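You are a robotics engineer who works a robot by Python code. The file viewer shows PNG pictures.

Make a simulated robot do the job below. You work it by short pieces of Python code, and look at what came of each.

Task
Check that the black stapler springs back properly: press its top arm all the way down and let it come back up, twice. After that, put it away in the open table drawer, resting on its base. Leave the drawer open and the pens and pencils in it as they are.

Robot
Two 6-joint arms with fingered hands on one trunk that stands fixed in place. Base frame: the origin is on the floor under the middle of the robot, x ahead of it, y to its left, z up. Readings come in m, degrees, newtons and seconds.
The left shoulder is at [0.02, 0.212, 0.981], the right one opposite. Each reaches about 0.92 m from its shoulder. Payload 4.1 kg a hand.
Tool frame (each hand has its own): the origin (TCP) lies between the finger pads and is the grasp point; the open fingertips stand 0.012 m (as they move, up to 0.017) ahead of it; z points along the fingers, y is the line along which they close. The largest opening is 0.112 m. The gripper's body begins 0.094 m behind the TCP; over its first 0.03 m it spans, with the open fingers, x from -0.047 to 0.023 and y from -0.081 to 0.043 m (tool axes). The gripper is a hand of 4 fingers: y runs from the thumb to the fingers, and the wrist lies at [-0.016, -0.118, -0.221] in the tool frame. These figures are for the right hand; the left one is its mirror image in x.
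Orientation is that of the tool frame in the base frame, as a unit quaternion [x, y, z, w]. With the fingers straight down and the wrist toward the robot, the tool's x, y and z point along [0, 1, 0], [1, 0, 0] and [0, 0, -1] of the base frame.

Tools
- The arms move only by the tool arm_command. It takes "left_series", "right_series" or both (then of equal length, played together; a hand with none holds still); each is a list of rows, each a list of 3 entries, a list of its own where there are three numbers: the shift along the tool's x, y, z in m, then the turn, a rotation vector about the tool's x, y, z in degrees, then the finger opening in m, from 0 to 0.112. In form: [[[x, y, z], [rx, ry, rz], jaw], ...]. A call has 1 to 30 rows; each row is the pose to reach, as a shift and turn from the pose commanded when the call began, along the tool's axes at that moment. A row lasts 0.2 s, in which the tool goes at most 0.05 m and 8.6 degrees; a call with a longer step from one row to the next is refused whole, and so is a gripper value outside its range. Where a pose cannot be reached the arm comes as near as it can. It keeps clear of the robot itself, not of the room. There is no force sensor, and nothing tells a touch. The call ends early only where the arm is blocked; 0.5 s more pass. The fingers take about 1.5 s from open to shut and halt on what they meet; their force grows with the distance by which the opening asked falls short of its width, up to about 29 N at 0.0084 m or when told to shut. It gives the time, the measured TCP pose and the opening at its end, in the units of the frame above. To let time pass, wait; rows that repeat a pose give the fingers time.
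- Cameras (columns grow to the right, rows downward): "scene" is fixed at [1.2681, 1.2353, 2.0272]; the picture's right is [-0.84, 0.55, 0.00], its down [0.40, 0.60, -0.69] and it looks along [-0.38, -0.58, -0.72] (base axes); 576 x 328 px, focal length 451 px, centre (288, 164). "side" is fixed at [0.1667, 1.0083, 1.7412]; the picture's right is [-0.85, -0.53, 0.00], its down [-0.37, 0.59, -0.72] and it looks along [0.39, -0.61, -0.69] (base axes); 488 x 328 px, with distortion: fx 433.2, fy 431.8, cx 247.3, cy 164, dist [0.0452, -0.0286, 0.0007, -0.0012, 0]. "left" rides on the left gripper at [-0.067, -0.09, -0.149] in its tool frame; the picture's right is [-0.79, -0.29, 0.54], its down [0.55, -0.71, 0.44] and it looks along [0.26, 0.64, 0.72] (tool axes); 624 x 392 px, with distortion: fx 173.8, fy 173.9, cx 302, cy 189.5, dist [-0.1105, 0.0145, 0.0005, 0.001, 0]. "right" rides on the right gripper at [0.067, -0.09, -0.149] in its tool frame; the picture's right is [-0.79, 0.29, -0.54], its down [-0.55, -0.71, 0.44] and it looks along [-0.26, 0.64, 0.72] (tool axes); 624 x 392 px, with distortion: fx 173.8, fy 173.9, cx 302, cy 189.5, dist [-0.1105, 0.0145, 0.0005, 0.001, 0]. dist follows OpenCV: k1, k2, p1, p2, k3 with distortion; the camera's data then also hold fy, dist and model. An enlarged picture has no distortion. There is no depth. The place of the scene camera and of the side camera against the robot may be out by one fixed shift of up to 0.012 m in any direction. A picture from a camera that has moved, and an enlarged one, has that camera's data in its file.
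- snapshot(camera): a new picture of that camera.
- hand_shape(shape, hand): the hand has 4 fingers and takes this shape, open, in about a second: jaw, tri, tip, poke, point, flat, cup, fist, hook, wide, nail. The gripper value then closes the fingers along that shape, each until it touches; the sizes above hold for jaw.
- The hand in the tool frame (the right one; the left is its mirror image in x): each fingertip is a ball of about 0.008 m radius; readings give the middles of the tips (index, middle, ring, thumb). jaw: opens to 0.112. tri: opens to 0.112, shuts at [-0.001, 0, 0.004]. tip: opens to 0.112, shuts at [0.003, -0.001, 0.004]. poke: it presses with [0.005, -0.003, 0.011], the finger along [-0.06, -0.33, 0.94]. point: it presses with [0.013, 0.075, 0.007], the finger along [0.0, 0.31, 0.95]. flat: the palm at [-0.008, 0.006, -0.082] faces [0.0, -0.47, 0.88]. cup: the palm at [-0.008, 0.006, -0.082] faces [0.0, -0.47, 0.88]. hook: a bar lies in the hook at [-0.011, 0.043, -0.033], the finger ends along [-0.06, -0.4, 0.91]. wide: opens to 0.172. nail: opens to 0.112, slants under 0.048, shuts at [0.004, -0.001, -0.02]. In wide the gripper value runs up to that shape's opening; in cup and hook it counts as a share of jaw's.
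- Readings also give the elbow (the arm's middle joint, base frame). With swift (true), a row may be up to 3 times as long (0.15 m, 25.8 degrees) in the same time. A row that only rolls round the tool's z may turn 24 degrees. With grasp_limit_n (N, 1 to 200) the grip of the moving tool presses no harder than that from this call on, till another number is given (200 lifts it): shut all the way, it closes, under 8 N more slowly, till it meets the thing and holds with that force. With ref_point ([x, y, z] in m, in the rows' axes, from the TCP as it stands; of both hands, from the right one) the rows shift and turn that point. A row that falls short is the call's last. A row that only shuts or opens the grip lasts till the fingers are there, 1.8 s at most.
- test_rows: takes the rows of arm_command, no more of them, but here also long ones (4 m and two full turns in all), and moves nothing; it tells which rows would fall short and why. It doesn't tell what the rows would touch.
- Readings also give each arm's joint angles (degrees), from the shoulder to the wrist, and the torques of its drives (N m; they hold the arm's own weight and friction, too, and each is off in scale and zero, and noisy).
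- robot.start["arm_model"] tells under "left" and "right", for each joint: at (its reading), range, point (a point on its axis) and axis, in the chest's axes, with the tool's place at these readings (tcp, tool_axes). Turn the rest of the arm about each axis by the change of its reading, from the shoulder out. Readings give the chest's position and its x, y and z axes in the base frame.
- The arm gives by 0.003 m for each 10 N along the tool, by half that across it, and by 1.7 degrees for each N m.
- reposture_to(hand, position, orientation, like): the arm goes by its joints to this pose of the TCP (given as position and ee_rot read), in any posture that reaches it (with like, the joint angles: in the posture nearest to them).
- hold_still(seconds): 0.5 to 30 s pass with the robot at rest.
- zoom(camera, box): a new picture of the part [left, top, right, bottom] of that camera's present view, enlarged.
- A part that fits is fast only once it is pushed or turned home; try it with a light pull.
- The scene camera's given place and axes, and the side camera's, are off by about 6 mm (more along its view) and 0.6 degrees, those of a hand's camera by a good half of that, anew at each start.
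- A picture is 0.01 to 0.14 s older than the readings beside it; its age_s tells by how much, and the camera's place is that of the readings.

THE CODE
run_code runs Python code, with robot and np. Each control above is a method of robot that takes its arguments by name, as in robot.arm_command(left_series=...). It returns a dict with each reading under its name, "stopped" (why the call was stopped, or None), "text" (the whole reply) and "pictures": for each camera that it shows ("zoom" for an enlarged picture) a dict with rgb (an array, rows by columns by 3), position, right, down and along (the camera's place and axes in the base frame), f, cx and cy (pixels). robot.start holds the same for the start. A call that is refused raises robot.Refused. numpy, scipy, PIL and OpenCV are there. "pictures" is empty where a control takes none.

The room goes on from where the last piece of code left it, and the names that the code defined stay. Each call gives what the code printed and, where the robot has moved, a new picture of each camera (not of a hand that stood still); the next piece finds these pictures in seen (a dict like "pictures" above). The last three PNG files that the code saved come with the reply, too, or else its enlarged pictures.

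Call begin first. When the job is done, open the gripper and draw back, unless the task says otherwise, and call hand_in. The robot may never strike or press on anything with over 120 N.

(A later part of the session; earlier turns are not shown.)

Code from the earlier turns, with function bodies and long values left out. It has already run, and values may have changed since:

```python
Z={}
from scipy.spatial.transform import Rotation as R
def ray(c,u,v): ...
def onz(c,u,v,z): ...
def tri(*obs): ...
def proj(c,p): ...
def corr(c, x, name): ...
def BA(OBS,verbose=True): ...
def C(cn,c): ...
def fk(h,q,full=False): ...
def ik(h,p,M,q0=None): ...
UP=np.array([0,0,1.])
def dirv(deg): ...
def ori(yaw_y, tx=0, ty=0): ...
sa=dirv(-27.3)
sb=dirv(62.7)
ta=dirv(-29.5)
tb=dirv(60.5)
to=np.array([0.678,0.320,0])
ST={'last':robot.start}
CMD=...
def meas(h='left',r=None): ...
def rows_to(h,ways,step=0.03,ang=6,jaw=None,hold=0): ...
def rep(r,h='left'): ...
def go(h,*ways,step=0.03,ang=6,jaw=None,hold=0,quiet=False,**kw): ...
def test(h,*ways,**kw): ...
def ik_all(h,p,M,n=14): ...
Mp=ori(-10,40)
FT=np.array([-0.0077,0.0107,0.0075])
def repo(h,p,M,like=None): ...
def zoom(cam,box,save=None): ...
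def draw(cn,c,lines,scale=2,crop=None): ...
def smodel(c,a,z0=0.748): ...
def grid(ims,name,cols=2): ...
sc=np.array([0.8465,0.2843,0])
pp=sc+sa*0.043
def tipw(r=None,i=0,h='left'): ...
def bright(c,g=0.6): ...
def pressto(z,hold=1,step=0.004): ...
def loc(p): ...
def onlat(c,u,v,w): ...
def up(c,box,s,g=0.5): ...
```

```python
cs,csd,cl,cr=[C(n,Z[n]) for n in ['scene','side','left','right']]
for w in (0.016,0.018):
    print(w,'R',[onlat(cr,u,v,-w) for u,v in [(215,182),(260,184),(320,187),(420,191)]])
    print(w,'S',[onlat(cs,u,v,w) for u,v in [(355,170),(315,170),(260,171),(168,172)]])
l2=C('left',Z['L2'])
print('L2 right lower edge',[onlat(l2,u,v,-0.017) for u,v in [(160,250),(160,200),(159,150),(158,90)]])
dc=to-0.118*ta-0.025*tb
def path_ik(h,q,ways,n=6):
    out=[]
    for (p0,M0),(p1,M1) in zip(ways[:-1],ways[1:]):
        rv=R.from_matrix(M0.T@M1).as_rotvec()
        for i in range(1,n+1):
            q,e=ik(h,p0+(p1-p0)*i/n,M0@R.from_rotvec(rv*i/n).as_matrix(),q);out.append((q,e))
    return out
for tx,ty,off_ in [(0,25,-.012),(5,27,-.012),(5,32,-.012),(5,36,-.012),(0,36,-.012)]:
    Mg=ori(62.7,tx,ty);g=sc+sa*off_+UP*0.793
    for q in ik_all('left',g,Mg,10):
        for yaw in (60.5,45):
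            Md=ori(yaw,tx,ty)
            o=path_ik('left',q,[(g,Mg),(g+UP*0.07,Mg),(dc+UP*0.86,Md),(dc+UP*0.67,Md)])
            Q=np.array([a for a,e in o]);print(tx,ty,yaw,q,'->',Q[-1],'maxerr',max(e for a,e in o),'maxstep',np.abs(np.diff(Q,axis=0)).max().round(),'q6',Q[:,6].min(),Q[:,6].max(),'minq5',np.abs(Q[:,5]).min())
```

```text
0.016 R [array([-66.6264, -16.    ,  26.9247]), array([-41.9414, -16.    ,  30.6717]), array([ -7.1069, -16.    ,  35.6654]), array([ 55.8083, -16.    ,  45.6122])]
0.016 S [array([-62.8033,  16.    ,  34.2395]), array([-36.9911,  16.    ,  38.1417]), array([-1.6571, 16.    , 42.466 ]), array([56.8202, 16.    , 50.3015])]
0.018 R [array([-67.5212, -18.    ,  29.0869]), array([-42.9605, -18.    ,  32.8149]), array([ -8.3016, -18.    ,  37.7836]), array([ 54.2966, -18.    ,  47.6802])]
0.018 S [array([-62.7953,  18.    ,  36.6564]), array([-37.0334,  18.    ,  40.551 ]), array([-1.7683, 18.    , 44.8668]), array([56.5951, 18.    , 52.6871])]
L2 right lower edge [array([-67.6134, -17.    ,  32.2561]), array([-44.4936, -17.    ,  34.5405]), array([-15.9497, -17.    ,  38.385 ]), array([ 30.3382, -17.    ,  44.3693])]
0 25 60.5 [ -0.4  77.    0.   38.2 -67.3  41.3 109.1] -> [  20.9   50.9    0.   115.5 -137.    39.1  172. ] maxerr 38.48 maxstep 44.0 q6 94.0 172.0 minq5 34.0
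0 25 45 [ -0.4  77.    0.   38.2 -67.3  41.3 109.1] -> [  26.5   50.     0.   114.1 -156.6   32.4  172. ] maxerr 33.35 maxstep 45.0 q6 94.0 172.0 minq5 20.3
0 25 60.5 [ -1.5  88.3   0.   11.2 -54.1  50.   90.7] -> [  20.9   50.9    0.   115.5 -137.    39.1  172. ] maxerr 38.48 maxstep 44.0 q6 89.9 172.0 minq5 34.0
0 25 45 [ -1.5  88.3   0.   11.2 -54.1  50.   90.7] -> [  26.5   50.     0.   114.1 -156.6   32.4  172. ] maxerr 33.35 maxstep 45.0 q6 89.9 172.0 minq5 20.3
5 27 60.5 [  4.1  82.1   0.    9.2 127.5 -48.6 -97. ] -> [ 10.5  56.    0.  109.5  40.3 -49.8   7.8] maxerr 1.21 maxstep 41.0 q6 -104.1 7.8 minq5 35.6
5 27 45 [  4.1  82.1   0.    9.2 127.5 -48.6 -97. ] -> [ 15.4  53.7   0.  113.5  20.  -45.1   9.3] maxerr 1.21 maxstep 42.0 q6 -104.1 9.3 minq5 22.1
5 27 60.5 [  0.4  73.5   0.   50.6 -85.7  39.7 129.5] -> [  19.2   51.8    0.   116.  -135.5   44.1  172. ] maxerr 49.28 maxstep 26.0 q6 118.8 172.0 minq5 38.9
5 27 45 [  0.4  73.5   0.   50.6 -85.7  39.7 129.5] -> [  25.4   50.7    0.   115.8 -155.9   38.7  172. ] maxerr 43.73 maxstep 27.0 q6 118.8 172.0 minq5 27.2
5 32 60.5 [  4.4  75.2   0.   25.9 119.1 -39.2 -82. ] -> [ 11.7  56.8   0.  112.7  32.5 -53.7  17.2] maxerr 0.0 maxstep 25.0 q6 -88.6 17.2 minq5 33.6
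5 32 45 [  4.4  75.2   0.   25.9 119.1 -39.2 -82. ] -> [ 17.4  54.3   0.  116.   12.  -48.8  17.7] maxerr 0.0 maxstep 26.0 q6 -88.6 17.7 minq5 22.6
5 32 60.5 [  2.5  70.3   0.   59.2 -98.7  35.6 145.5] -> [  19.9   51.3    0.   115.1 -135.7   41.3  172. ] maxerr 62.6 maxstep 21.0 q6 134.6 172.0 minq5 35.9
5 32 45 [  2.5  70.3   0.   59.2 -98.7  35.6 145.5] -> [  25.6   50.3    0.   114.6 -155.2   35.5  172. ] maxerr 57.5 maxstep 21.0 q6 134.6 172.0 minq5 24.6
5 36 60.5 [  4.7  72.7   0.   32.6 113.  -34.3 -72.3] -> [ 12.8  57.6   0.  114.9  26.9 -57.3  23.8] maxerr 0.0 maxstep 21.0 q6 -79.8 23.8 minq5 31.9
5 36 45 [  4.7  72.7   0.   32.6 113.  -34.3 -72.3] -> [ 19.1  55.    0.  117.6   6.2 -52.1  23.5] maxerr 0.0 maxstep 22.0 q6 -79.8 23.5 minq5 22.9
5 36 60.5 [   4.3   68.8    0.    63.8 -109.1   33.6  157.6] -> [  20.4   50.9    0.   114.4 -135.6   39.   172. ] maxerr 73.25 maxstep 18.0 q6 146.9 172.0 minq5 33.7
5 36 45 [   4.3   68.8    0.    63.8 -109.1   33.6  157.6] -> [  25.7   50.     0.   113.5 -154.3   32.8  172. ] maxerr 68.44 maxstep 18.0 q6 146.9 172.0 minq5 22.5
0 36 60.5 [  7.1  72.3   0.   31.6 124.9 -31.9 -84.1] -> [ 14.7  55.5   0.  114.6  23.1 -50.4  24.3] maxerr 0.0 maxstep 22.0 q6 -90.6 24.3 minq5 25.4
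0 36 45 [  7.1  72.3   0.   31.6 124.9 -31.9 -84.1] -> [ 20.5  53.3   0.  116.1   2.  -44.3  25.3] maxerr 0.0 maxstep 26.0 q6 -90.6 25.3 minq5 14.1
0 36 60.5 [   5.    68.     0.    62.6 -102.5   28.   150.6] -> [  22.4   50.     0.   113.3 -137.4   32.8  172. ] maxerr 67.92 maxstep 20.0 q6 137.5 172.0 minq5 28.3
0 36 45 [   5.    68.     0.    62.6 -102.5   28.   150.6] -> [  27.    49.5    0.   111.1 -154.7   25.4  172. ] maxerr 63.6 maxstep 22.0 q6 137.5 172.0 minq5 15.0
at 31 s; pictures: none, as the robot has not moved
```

```python
r=robot.hand_shape(shape='jaw',hand='left');ST['last']=r;CMD['left'][2]=0.112
Mg=ori(62.7,5,34);g=sc+sa*(-0.010)-sb*0.001+UP*0.796
w1=np.array([0.74,0.34,0.92])
o=path_ik('left',np.array(r['left_joint angles']),[(CMD['left'][0],Mp),(w1,Mg),(g+UP*0.07,Mg),(g,Mg)],n=6)
for a in o:print(a)
t=test('left',(w1,Mg),(g+UP*0.07,Mg),(g,Mg),jaw=0.09)
```

```text
(array([  8.2,  41.5,   0. ,  91.5, -10.4, -28.6,  -4.7]), 0.0)
(array([  5.4,  41.5,   0. ,  87.4,  13.3, -24.3, -15.2]), 0.0)
(array([  4.2,  41.7,   0. ,  80.9,  42.7, -21. , -33. ]), 0.0)
(array([  4.6,  42.1,   0. ,  75.2,  71.5, -22. , -51.5]), 0.0)
(array([  4.8,  42.9,   0. ,  70.8,  92.1, -27. , -61.6]), 0.0)
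(array([  4.7,  44.3,   0. ,  66.1, 106.9, -33.9, -66. ]), 0.0)
(array([  4.2,  47.6,   0. ,  61.6, 108.4, -34.6, -67.6]), 0.0)
(array([  3.8,  51. ,   0. ,  56.8, 110.3, -35.5, -69.7]), 0.0)
(array([  3.4,  54.7,   0. ,  51.3, 112.5, -36.5, -72.3]), 0.0)
(array([  3.1,  58.7,   0. ,  45.1, 115.1, -37.7, -75.5]), 0.0)
(array([  2.8,  63.2,   0. ,  37.7, 118.3, -39.2, -79.6]), 0.0)
(array([  2.7,  68.6,   0. ,  28. , 122.5, -41.5, -85. ]), 0.0)
(array([  2.9,  69.3,   0. ,  28.5, 121.4, -40.6, -83.6]), 0.0)
(array([  3.2,  70.1,   0. ,  28.9, 120.4, -39.8, -82.3]), 0.0)
(array([  3.5,  71. ,   0. ,  29.1, 119.4, -39. , -81.1]), 0.0)
(array([  3.8,  71.9,   0. ,  29.1, 118.5, -38.3, -80. ]), 0.0)
(array([  4.1,  72.9,   0. ,  29. , 117.6, -37.7, -79. ]), 0.0)
(array([  4.3,  74. ,   0. ,  28.7, 116.8, -37.1, -78. ]), 0.0)
21 every row is in reach
left fingertips at the last pose, as now bent (base frame): [[0.874, 0.34, 0.804], [0.857, 0.35, 0.791], [0.838, 0.359, 0.781], [0.868, 0.32, 0.856]]
at 32 s; pictures: scene, left, side
```

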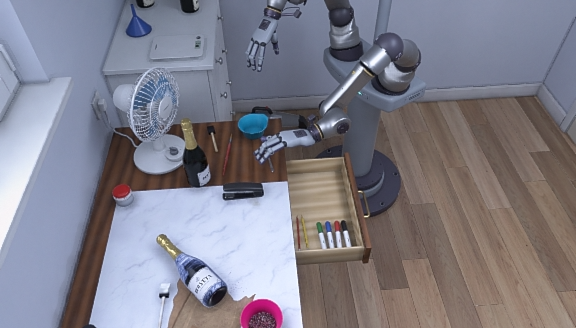

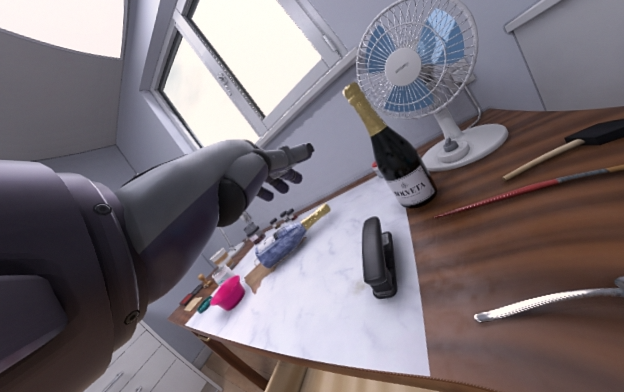

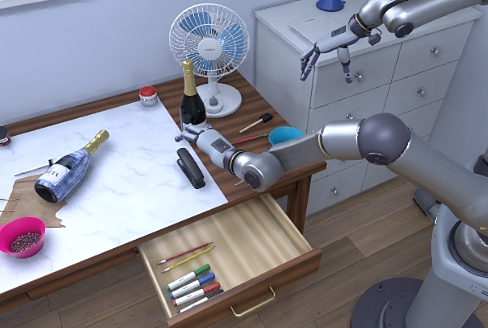

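```python
print(ST['last']['left_fingertips'],ST['last']['left_width'])
r=robot.hold_still(seconds=2);ST['last']=r;print(r['left_fingertips'],r['left_width'],r['left_shape'])
```

```text
[[-0.0123, 0.0601, 0.0045], [0.011, 0.0538, 0.0048], [0.033, 0.0529, 0.0019], [-0.0478, 0.047, -0.0409]] 0.0431
[[-0.012, 0.0635, 0.0032], [0.0111, 0.0646, 0.0039], [0.0343, 0.0635, -0.0002], [-0.0455, 0.0454, -0.0385]] 0.0481 jaw
at 36 s; pictures: scene, side
```

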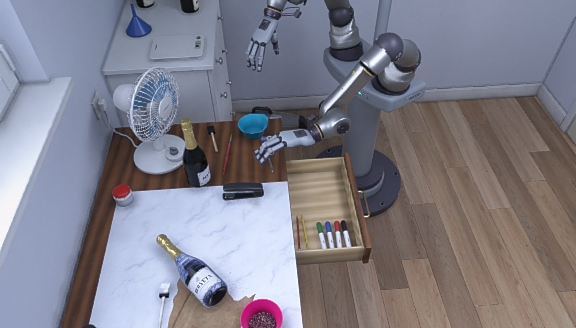

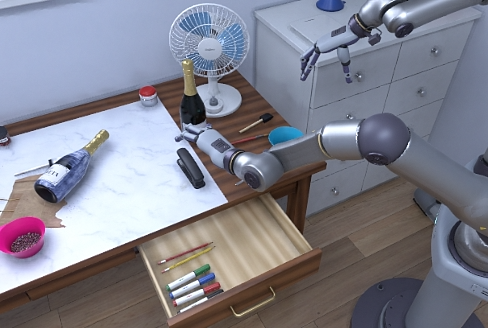

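```python
grid([bright(zoom('left',[150,110,350,250])),bright(zoom('scene',[245,120,325,175])),bright(zoom('side',[170,110,260,170])),bright(zoom('right',[150,10,330,130]))],'m.png')
```

```text
at 39 s; pictures: m.png
```

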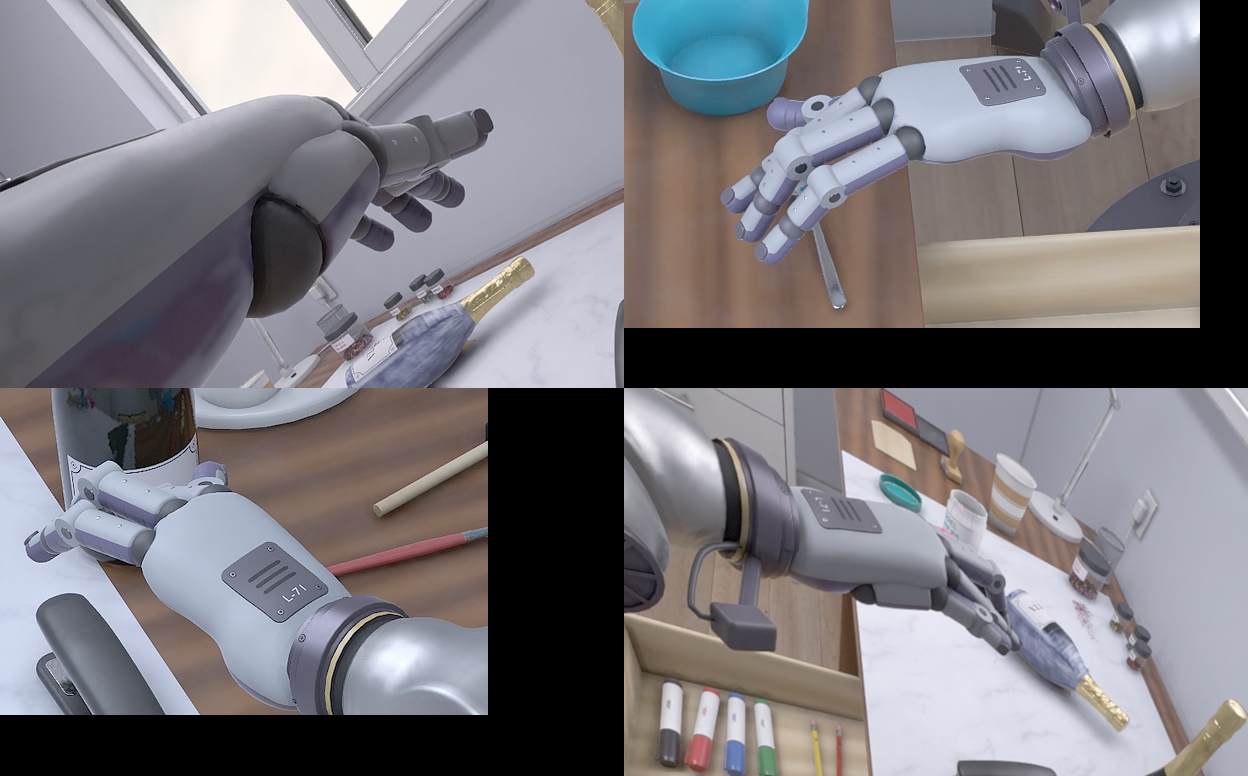

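```python
r=robot.hand_shape(shape='flat',hand='left');print(r['time'],r['left_fingertips'],r['left_width'])
r=robot.hold_still(seconds=1);print(r['time'],r['left_fingertips'],r['left_width'])
r=robot.hand_shape(shape='jaw',hand='left');print(r['time'],r['left_fingertips'],r['left_width'])
r=robot.hold_still(seconds=1);print(r['time'],r['left_fingertips'],r['left_width']);ST['last']=r
```

```text
41.5 [[-0.0173, 0.1069, -0.029], [0.0113, 0.1129, -0.0166], [0.0381, 0.1036, -0.0214], [-0.0441, 0.0601, -0.0476]] 0.0
42.5 [[-0.0173, 0.1069, -0.029], [0.0111, 0.118, -0.0238], [0.0387, 0.1081, -0.0281], [-0.0443, 0.0614, -0.0521]] 0.0
43.4 [[-0.0125, 0.0649, 0.0029], [0.0107, 0.072, 0.0026], [0.0351, 0.0732, -0.0023], [-0.0116, -0.0548, 0.0049]] 0.1073
44.4 [[-0.0126, 0.0633, 0.0038], [0.0109, 0.0639, 0.0047], [0.034, 0.064, 0.0009], [0.0001, -0.0645, 0.0023]] 0.1044
at 44 s; pictures: scene, left, side
```

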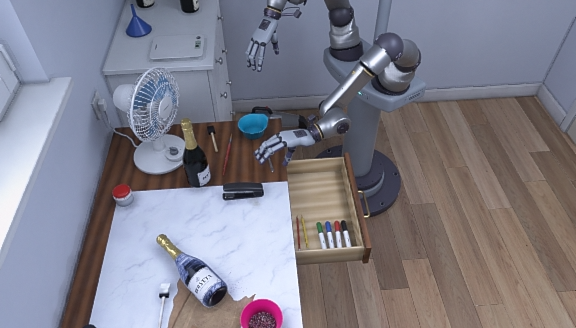

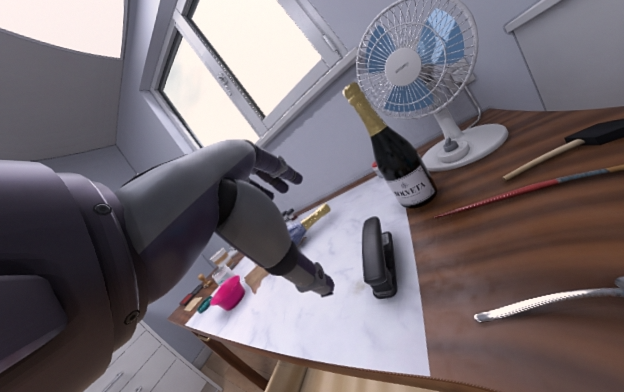

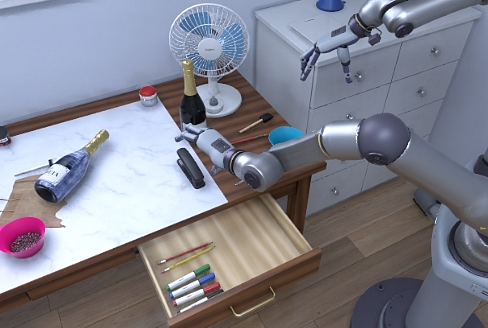

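```python
r=go('left',(w1,Mg),jaw=0.085,ang=5)
print(r['left_fingertips'])
r=go('left',(g+UP*0.06,Mg),step=0.02,hold=1)
print([loc(tipw(i=i)) for i in range(4)],r['left_fingertips'])
Z['L10']=zoom('left',[230,130,470,300])
```

```text
t 50.0 stop None p [0.7389 0.3397 0.9198] err [-1.1 -0.3 -0.2] rot [-0.2 -0.1 -0.2] w 0.0847 q [4.8, 44.2, 0.0, 66.4, 106.7, -33.5, -65.6] tq [-8.1, -21.5, -0.38, -5.64, -0.16, 0.5, 0.06]
[[-0.0109, 0.0503, 0.0049], [0.0109, 0.0498, 0.0038], [0.0323, 0.0508, 0.0009], [-0.0001, -0.0514, 0.0034]]
t 51.8 stop None p [0.8374 0.2888 0.8552] err [ 0.2  0.8 -0.8] rot [-0.1 -0.  -0.3] w 0.0847 q [3.0, 69.3, 0.0, 28.6, 121.8, -40.4, -84.0] tq [-10.18, -25.02, -0.43, -5.91, 0.06, 0.82, 0.05]
[array([ -0.6049,  50.3259, 110.8093]), array([-19.256 ,  49.8006,  99.4707]), array([-38.647 ,  50.6192,  89.9477]), array([ -5.9001, -51.1142,  98.8241])] [[-0.0109, 0.0503, 0.0049], [0.0109, 0.0498, 0.0038], [0.0323, 0.0508, 0.0009], [-0.0001, -0.0514, 0.0034]]
at 52 s; pictures: scene, left, side, 093_zoom.png
```

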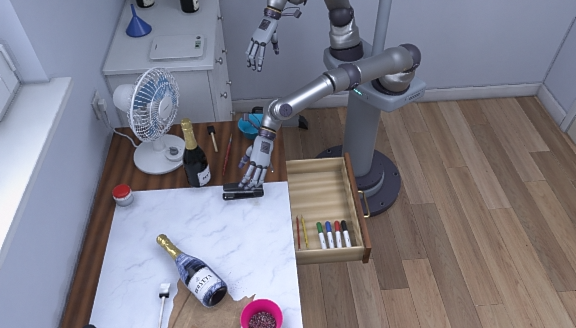

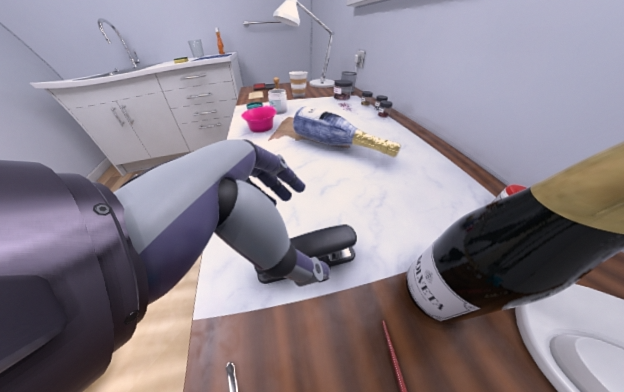

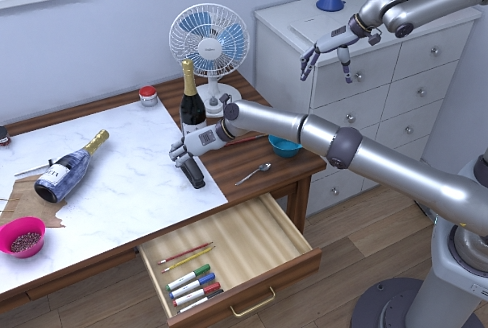

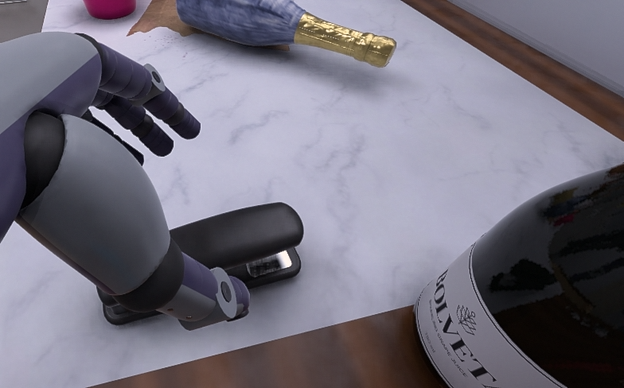

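```python
r=go('left',(g,Mg),step=0.015,hold=1)
r=go('left',(g,Mg),jaw=0.052,hold=1)
print([loc(tipw(i=i)) for i in range(4)],r['left_fingertips'])
grid([bright(zoom('left',[230,150,410,280])),bright(zoom('scene',[210,155,290,210])),bright(zoom('side',[155,130,235,200])),bright(zoom('right',[205,95,305,160]))],'m.png')
```

```text
t 53.0 stop None p [0.8371 0.2875 0.7943] err [-0.1 -0.5 -1.7] rot [-0.1 -0.2 -0.4] w 0.0847 q [4.5, 74.0, 0.0, 28.9, 116.8, -36.5, -78.0] tq [-9.87, -25.57, -0.45, -5.97, 0.05, 0.63, 0.03]
t 54.6 stop None p [0.8372 0.2876 0.7948] err [ 0.  -0.4 -1.2] rot [-0.1 -0.2 -0.3] w 0.0514 q [4.5, 74.0, 0.0, 28.9, 116.8, -36.6, -78.0] tq [-10.06, -25.06, -0.58, -5.95, 0.08, 0.64, 0.03]
[array([-1.1643, 32.6481, 49.2481]), array([-17.8408,  33.3281,  37.8533]), array([-36.9976,  33.0378,  28.6781]), array([ -6.8819, -35.4432,  39.4286])] [[-0.0095, 0.0338, 0.004], [0.0107, 0.0344, 0.0041], [0.0317, 0.0343, 0.0009], [0.0005, -0.0345, 0.0032]]
at 55 s; pictures: scene, left, side, m.png
```

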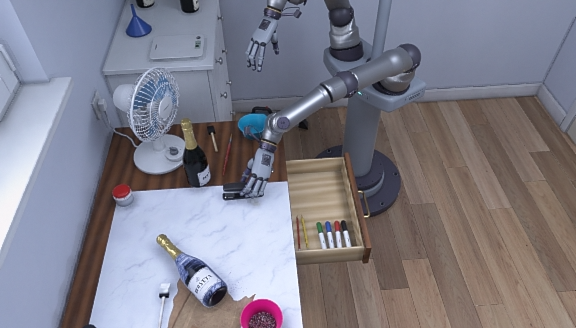

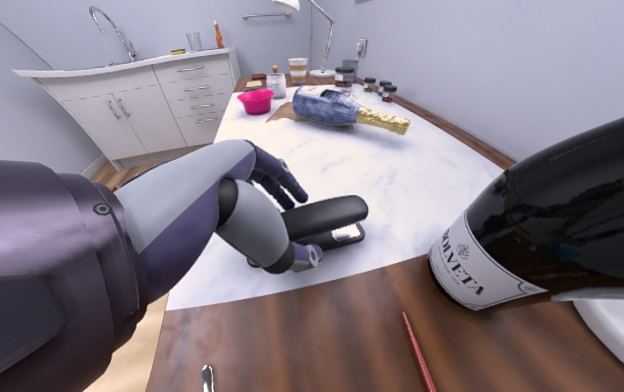

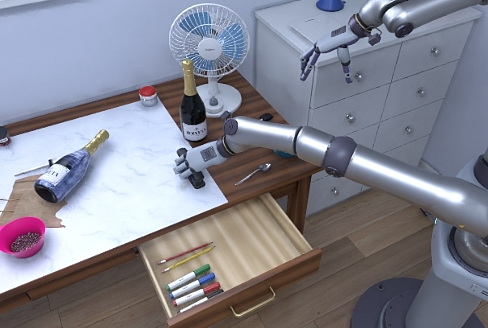

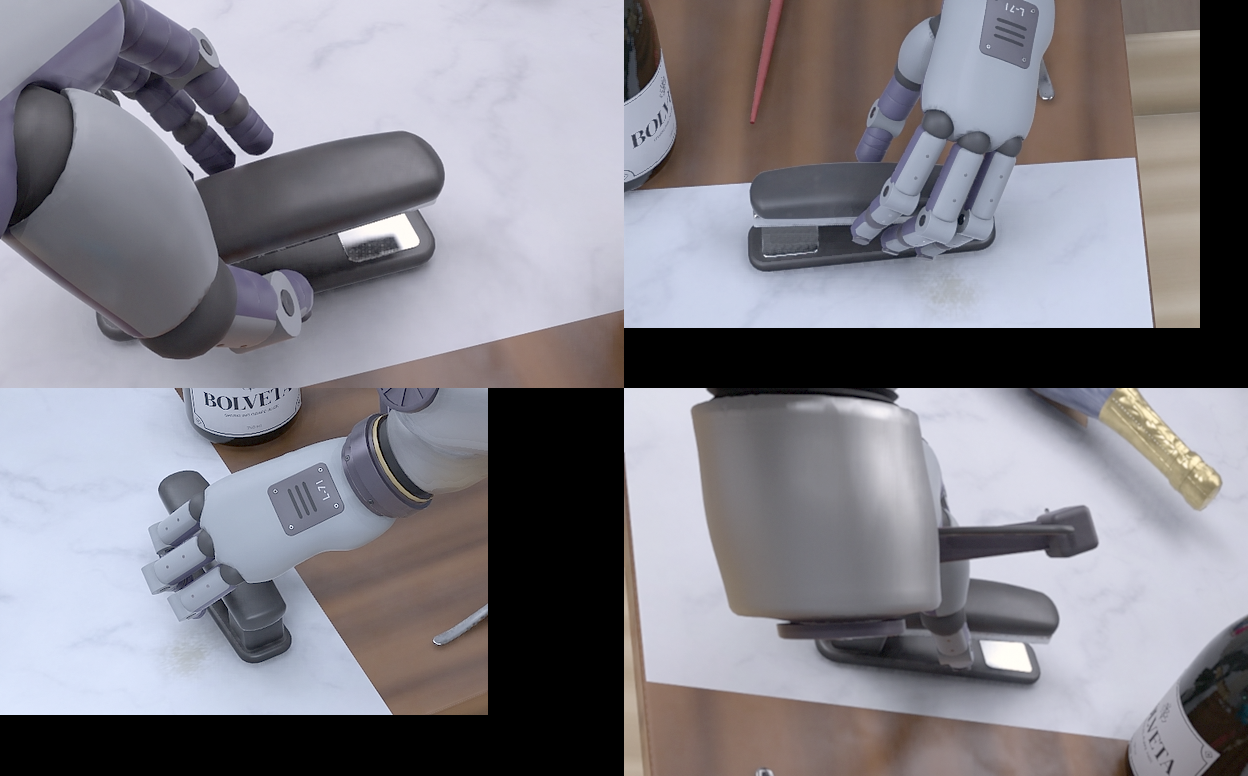

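```python
g=g+UP*0.003
r=go('left',(g,Mg),hold=1)
r=go('left',(g,Mg),jaw=0.0,hold=3,grasp_limit_n=18)
print([loc(tipw(i=i)) for i in range(4)],r['left_fingertips'])
Z['L11']=zoom('left',[230,150,410,280])
grid([bright(Z['L11']),bright(zoom('scene',[210,155,290,210])),bright(zoom('side',[155,130,235,200]))],'m.png')
```

```text
t 55.1 stop None p [0.8374 0.2882 0.799 ] err [0.2 0.2 0. ] rot [-0.1 -0.2 -0.3] w 0.0517 q [4.4, 73.7, 0.0, 29.0, 117.0, -36.7, -78.2] tq [-10.21, -25.13, -0.35, -5.81, 0.16, 0.58, 0.02]
t 57.3 stop None p [0.8373 0.2881 0.7985] err [ 0.1  0.1 -0.5] rot [-0.2 -0.1 -0.3] w 0.0311 q [4.5, 73.7, 0.0, 29.1, 117.0, -36.6, -78.2] tq [-10.12, -25.8, -0.54, -6.53, 0.12, 0.83, 0.08]
[array([-1.7531, 20.6459, 50.4837]), array([-17.6768,  21.0623,  40.2915]), array([-35.2955,  18.925 ,  32.5764]), array([ -7.3819, -24.6081,  44.1083])] [[-0.0078, 0.0212, 0.0047], [0.0111, 0.0216, 0.0042], [0.03, 0.0197, 0.0005], [0.0003, -0.0241, 0.0031]]
at 57 s; pictures: scene, left, side, m.png
```

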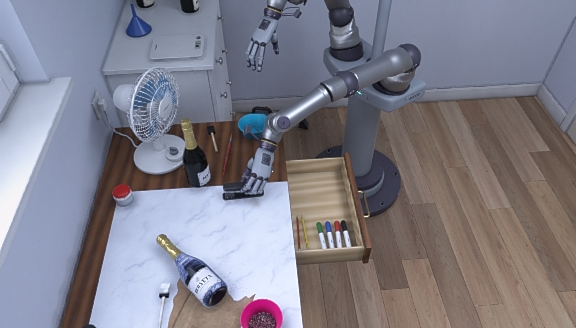

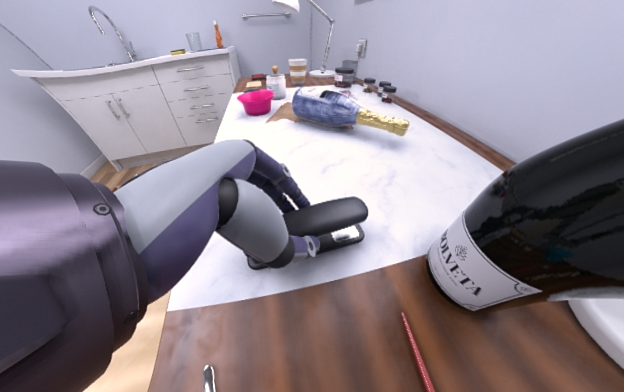

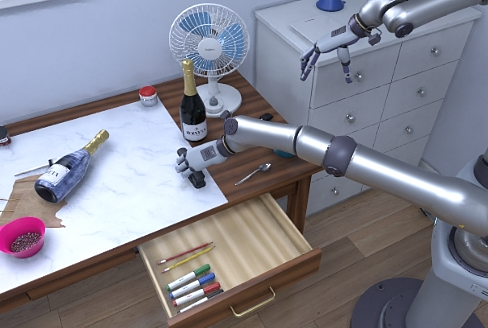

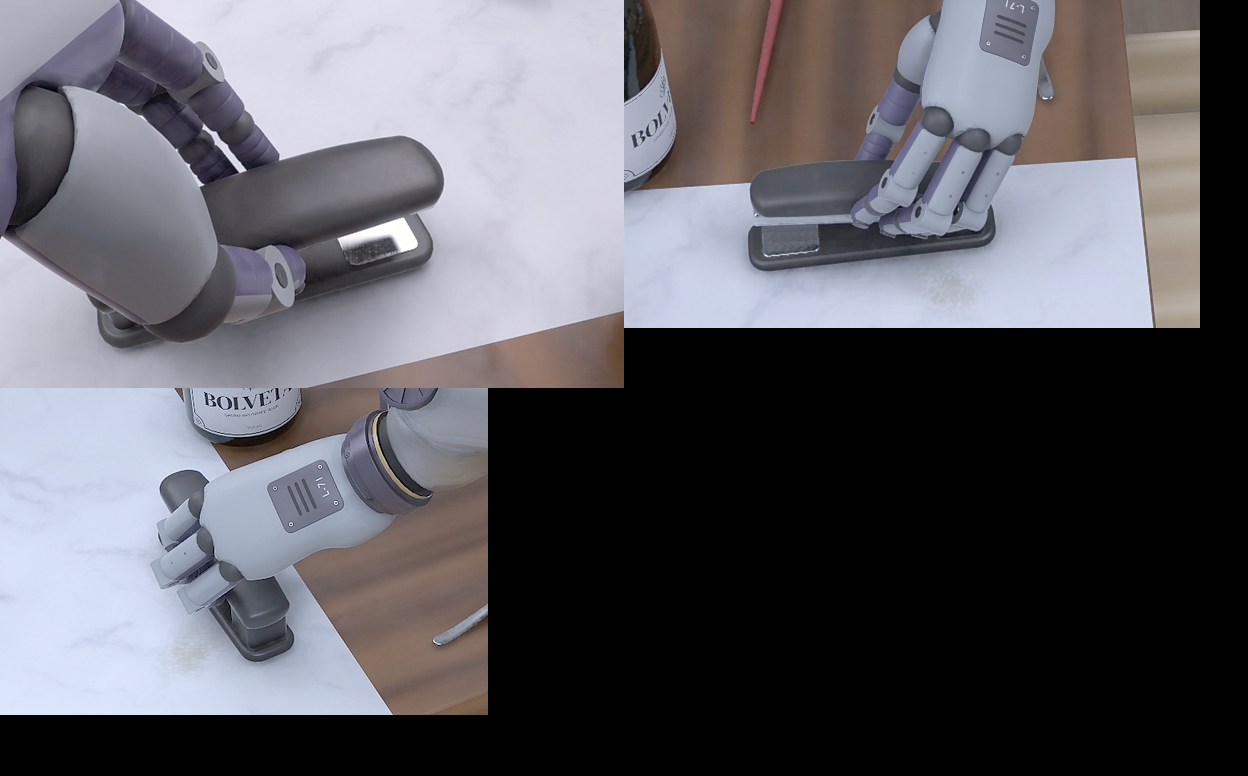

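```python
r=go('left',(g+UP*0.02,Mg),step=0.005,hold=4)
print(r['left_fingertips'])
Z['L12']=zoom('left',[230,150,410,280])
grid([bright(Z['L11']),bright(Z['L12']),bright(zoom('scene',[210,155,290,210])),bright(zoom('side',[155,130,235,200]))],'m.png')
```

```text
t 59.0 stop None p [0.8378 0.2881 0.8186] err [ 0.6  0.1 -0.4] rot [-0.1 -0.2 -0.3] w 0.031 q [3.9, 71.7, 0.0, 29.9, 118.2, -37.7, -79.5] tq [-10.35, -26.56, -0.34, -6.96, 0.07, 0.99, 0.11]
[[-0.0078, 0.0212, 0.0047], [0.0111, 0.0216, 0.0042], [0.0304, 0.0193, 0.0], [0.0003, -0.0241, 0.0031]]
at 59 s; pictures: scene, left, side, m.png
```

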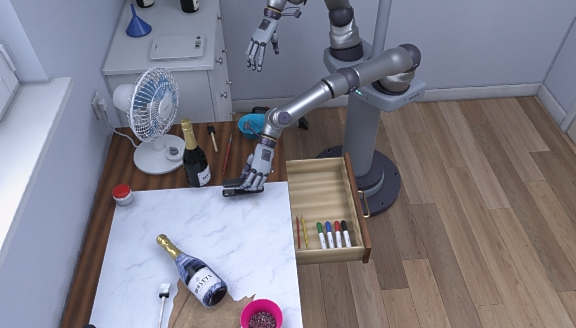

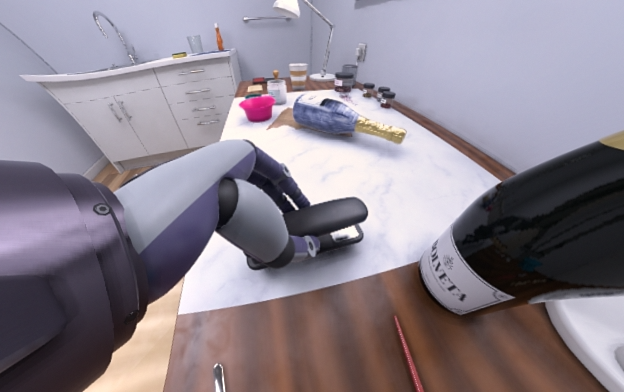

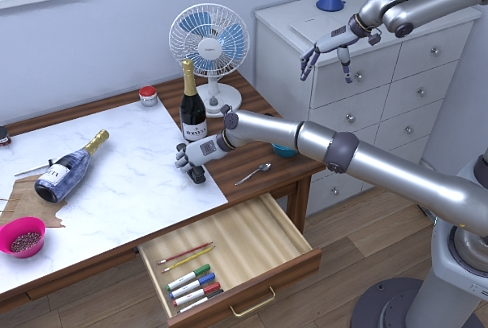

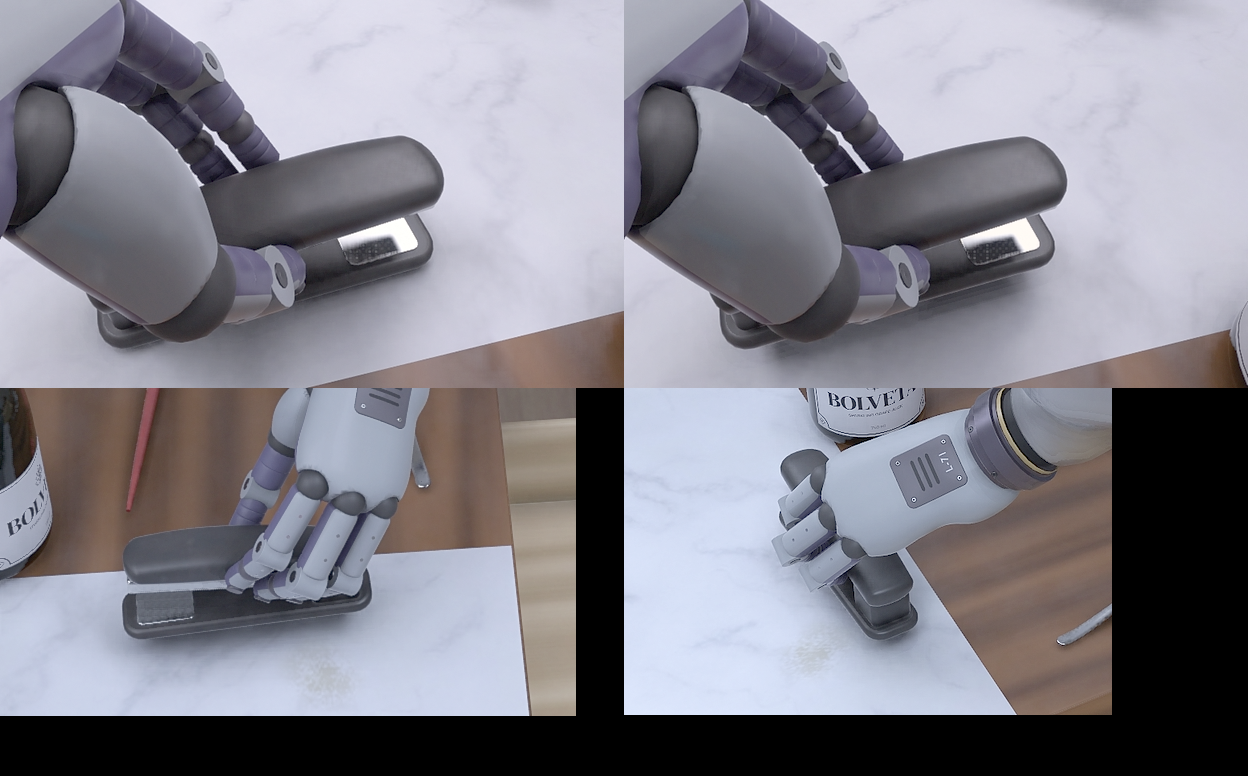

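```python
Md=ori(60.5,5,34);dg=to-0.126*ta-0.025*tb
t=test('left',(g+UP*0.05,Mg),(dg+UP*0.85,Md),(dg+UP*0.672,Md))
if 'every row' in t['text']:
    r=go('left',(g+UP*0.05,Mg),(dg+UP*0.85,Md),step=0.016,hold=1)
    print(r['left_fingertips'],r['left_elbow'])
    Z['L13']=zoom('left',[150,130,470,392])
```

```text
17 every row is in reach
left fingertips at the last pose, as now bent (base frame): [[0.574, 0.376, 0.675], [0.56, 0.384, 0.664], [0.543, 0.389, 0.656], [0.546, 0.337, 0.667]]
t 63.9 stop None p [0.5563 0.36   0.8487] err [ 0.3 -0.3 -1.3] rot [-0.1  0.  -0. ] w 0.0307 q [6.1, 29.8, 0.0, 116.6, 52.7, -38.0, -3.9] tq [-7.27, -17.29, -0.59, -3.72, -0.67, -1.23, 0.05]
[[-0.0078, 0.0212, 0.0047], [0.0111, 0.0216, 0.0042], [0.0298, 0.0191, 0.0011], [0.0003, -0.0241, 0.0031]] [0.236, 0.3392, 1.2608]
at 64 s; pictures: scene, left, side, 115_zoom.png
```

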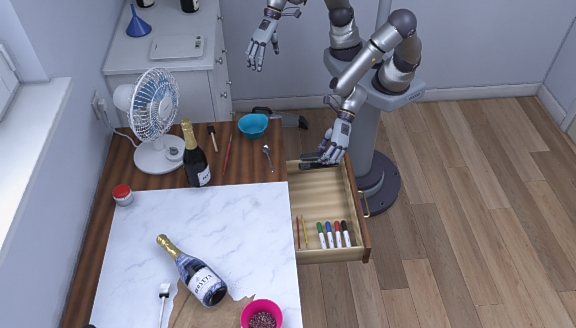

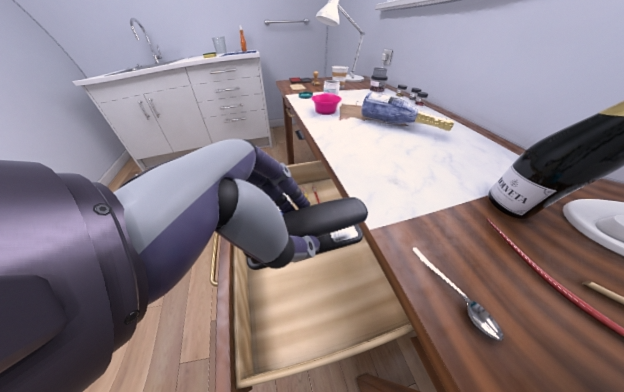

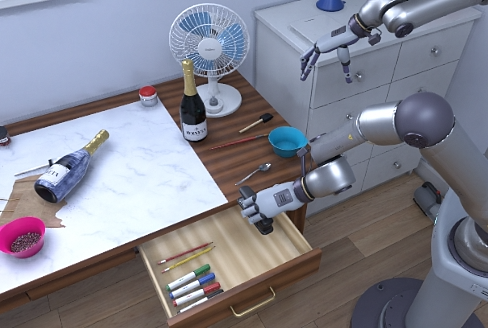

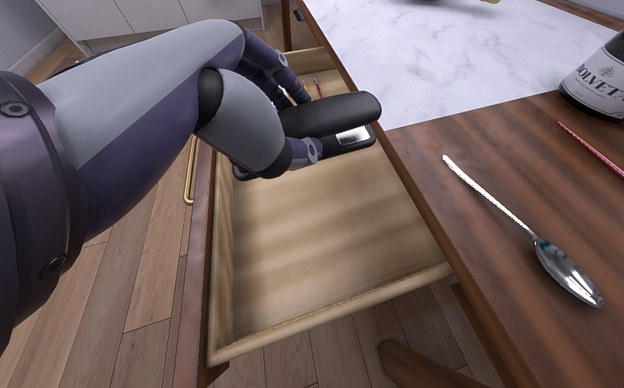

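```python
def tl(p):d=np.array(p)-to;return np.array([d@ta,d@tb,p[2]])
c=C('left',Z['L13'])
print('table edge',[tl(onz(c,u,v,0.75)) for u,v in [(383,131),(450,240),(530,370)]])
print('front inner top',[tl(onz(c,u,v,0.7155)) for u,v in [(212,200),(199,330)]])
print('inner box top',[tl(onz(c,u,v,0.70)) for u,v in [(218,200),(214,350),(330,310),(440,266)]])
r=go('left',(dg+UP*0.76,Md),step=0.015,hold=1)
grid([bright(zoom('right',[70,65,250,230]),.8),bright(zoom('scene',[270,120,400,220]),.8),bright(zoom('side',[190,150,340,280]),.8)],'m.png')
```

```text
table edge [array([-0.0033,  0.0025,  0.75  ]), array([-0.0033, -0.1247,  0.75  ]), array([-0.0032, -0.2022,  0.75  ])]
front inner top [array([-0.244 , -0.0169,  0.7155]), array([-0.249 , -0.1254,  0.7155])]
inner box top [array([-0.2412, -0.0129,  0.7   ]), array([-0.2398, -0.1408,  0.7   ]), array([-0.1292, -0.1427,  0.7   ]), array([-0.002 , -0.1406,  0.7   ])]
t 65.5 stop None p [0.5563 0.3594 0.7595] err [ 0.3 -0.9 -0.5] rot [-0.   0.   0.1] w 0.0307 q [9.0, 43.1, 0.0, 118.7, 37.3, -48.0, 13.4] tq [-7.88, -18.88, -0.58, -2.82, -0.52, -1.56, 0.07]
at 66 s; pictures: scene, left, side, m.png
```

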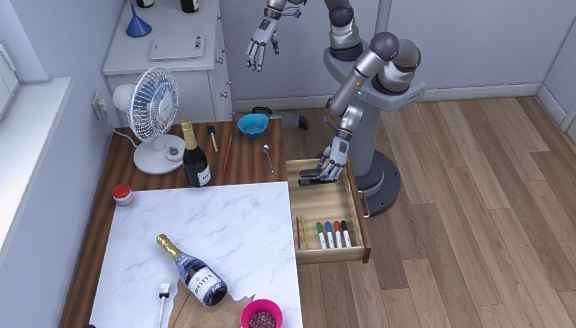

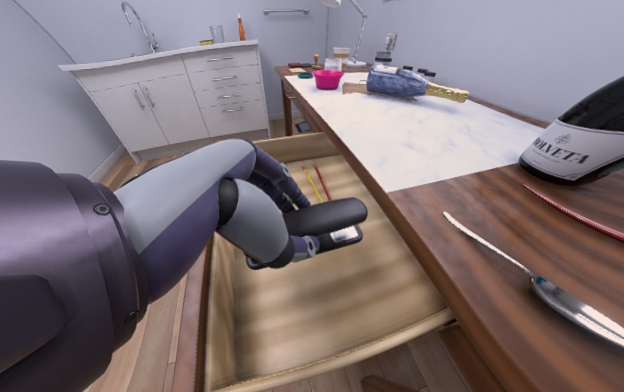

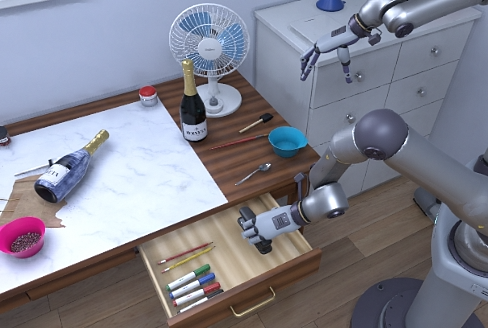

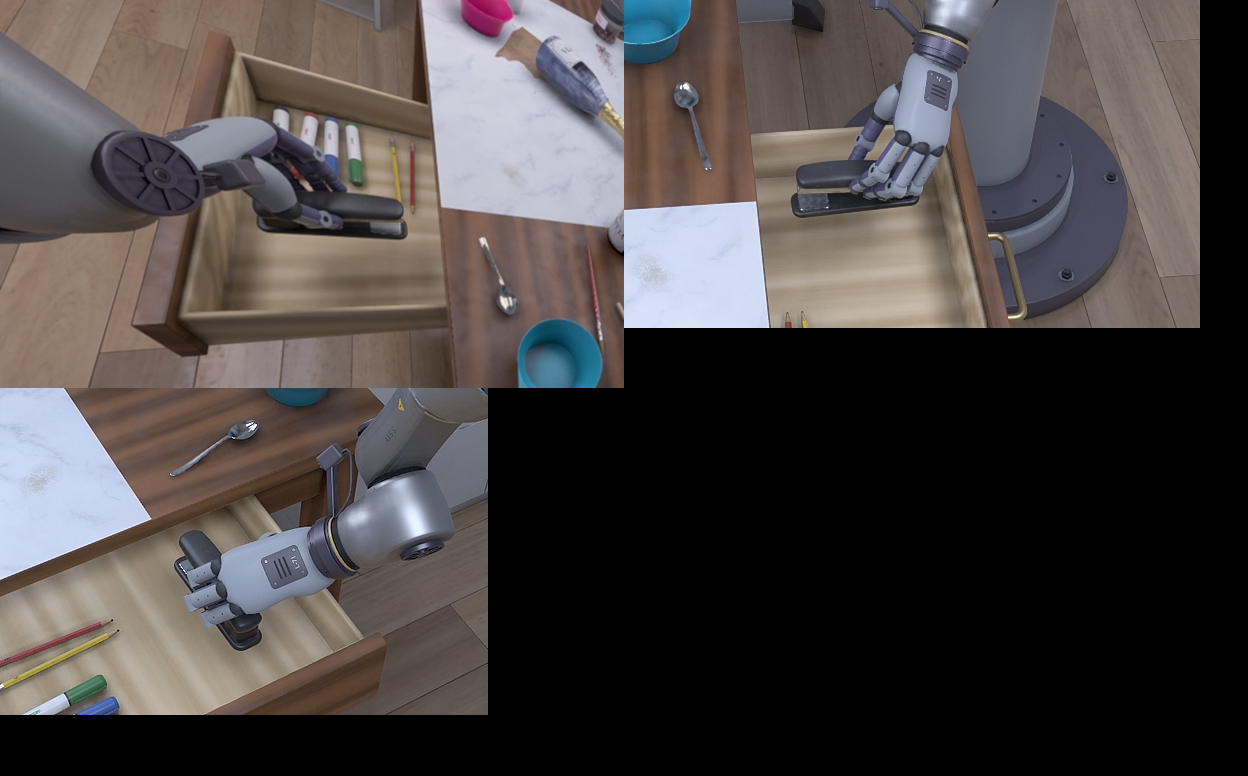

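```python
r=go('left',(dg+UP*0.69,Md),step=0.01,hold=1)
ims=[bright(zoom('left',[230,170,410,290]))]
for z in (0.683,0.679,0.676):
    r=go('left',(dg+UP*z,Md),step=0.003,hold=1);ims.append(bright(zoom('left',[230,170,410,290])))
grid(ims,'m.png')
```

```text
t 67.6 stop None p [0.5554 0.361  0.6884] err [-0.6  0.7 -1.6] rot [-0.2  0.1  0. ] w 0.0307 q [12.1, 54.0, 0.0, 116.5, 30.0, -54.9, 20.3] tq [-8.02, -19.88, -0.33, -2.05, -0.38, -1.56, 0.08]
t 68.5 stop None p [0.5563 0.3603 0.6827] err [ 0.3  0.  -0.3] rot [-0.2  0.1  0. ] w 0.0306 q [12.4, 54.9, 0.0, 116.2, 29.4, -55.4, 20.7] tq [-7.74, -19.5, -0.47, -1.52, -0.53, -1.68, 0.11]
t 69.2 stop None p [0.5566 0.3604 0.678 ] err [ 0.6  0.1 -1. ] rot [-0.2  0.1  0. ] w 0.0306 q [12.6, 55.6, 0.0, 115.8, 29.1, -55.7, 20.9] tq [-7.51, -20.11, -0.49, -1.6, -0.46, -1.6, 0.11]
t 69.7 stop None p [0.5568 0.3617 0.6762] err [0.8 1.4 0.2] rot [-0.  -0.1 -0. ] w 0.0306 q [12.8, 55.9, 0.0, 115.7, 28.8, -55.8, 21.1] tq [-7.67, -19.29, -0.43, -1.34, -0.53, -1.24, 0.07]
at 70 s; pictures: scene, left, side, m.png
```

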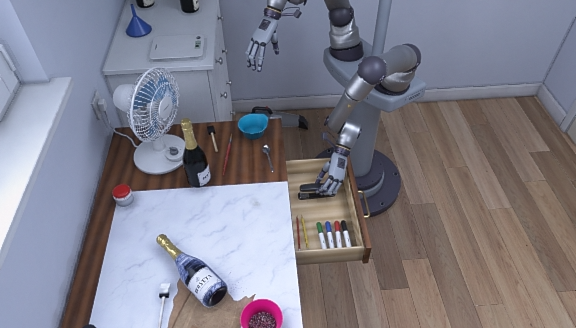

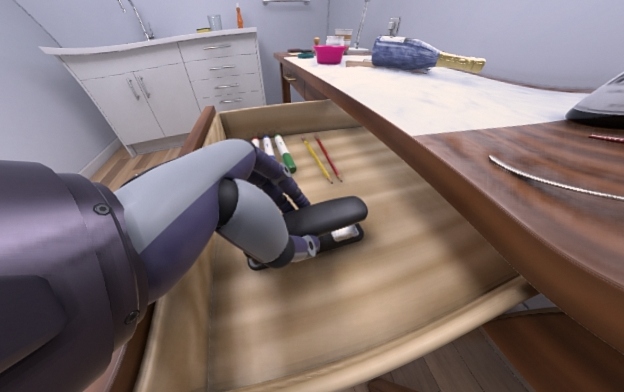

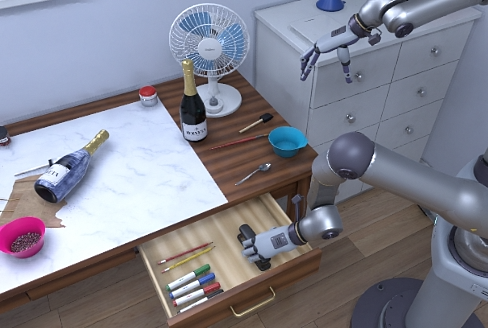

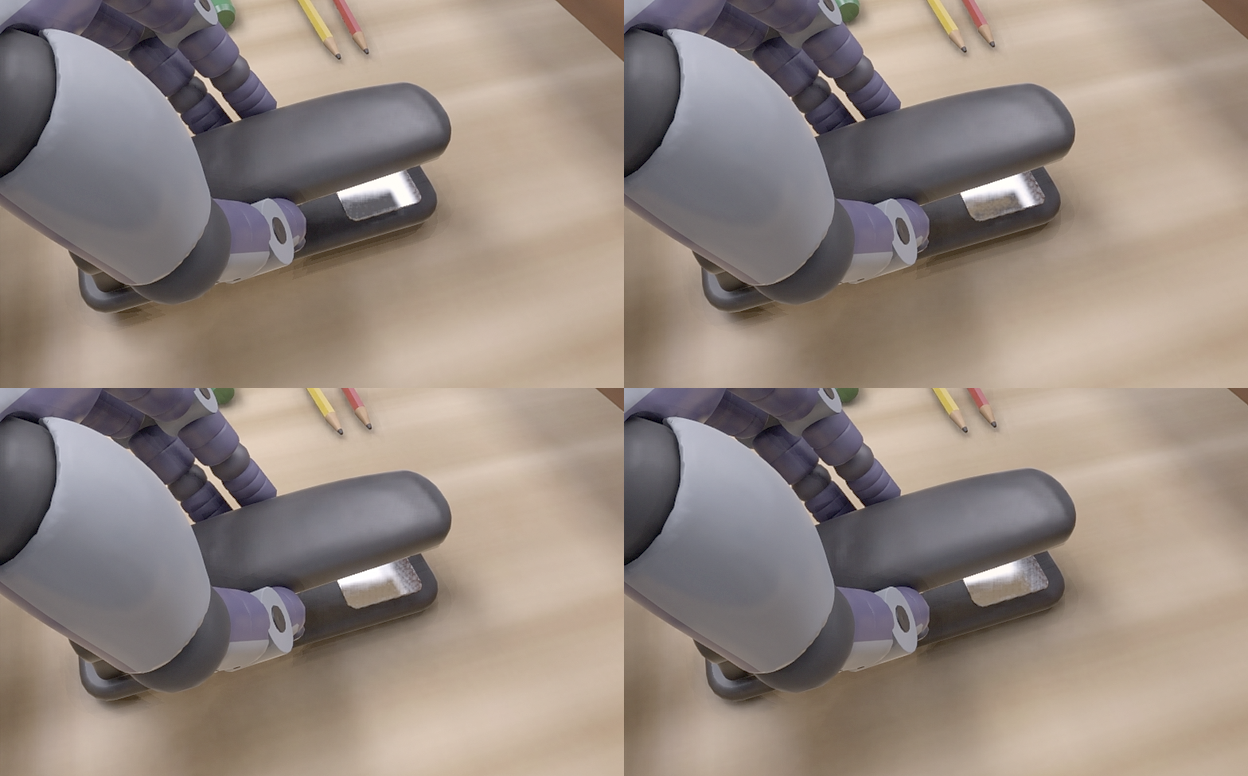

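```python
r=go('left',(dg+UP*0.6745,Md),step=0.003,hold=1)
r=robot.arm_command(left_series=[[[0,0,0],[0,0,0],j] for j in (0.028,0.032,0.036,0.040,0.046,0.052,0.060,0.068,0.068,0.068)]);ST['last']=r;CMD['left'][2]=0.068;rep(r)
print([tl(tipw(i=i)) for i in range(4)],r['left_fingertips'])
grid([bright(zoom('left',[230,150,410,290])),bright(zoom('scene',[280,160,370,220]))],'m.png')
```

```text
t 70.2 stop None p [0.5569 0.3618 0.6758] err [0.9 1.5 1.3] rot [-0.1  0.  -0. ] w 0.0306 q [12.8, 56.0, 0.0, 115.7, 28.7, -55.9, 21.2] tq [-7.28, -18.14, -0.52, -1.45, -0.19, -0.91, -0.07]
t 73.6 stop None p [0.5558 0.3613 0.6741] err [-0.2  1.  -0.4] rot [ 0.   0.1 -0. ] w 0.0653 q [12.8, 56.2, 0.0, 115.6, 28.8, -56.0, 21.1] tq [-7.52, -18.46, -0.38, -1.46, -0.26, -1.21, 0.04]
[array([-0.1175,  0.0176,  0.6793]), array([-0.1357,  0.018 ,  0.6679]), array([-0.1556,  0.0172,  0.6592]), array([-0.1231, -0.0661,  0.6678])] [[-0.0105, 0.0416, 0.0044], [0.011, 0.0421, 0.0038], [0.0323, 0.0416, -0.0002], [0.0005, -0.0423, 0.0036]]
at 74 s; pictures: scene, left, side, m.png
```

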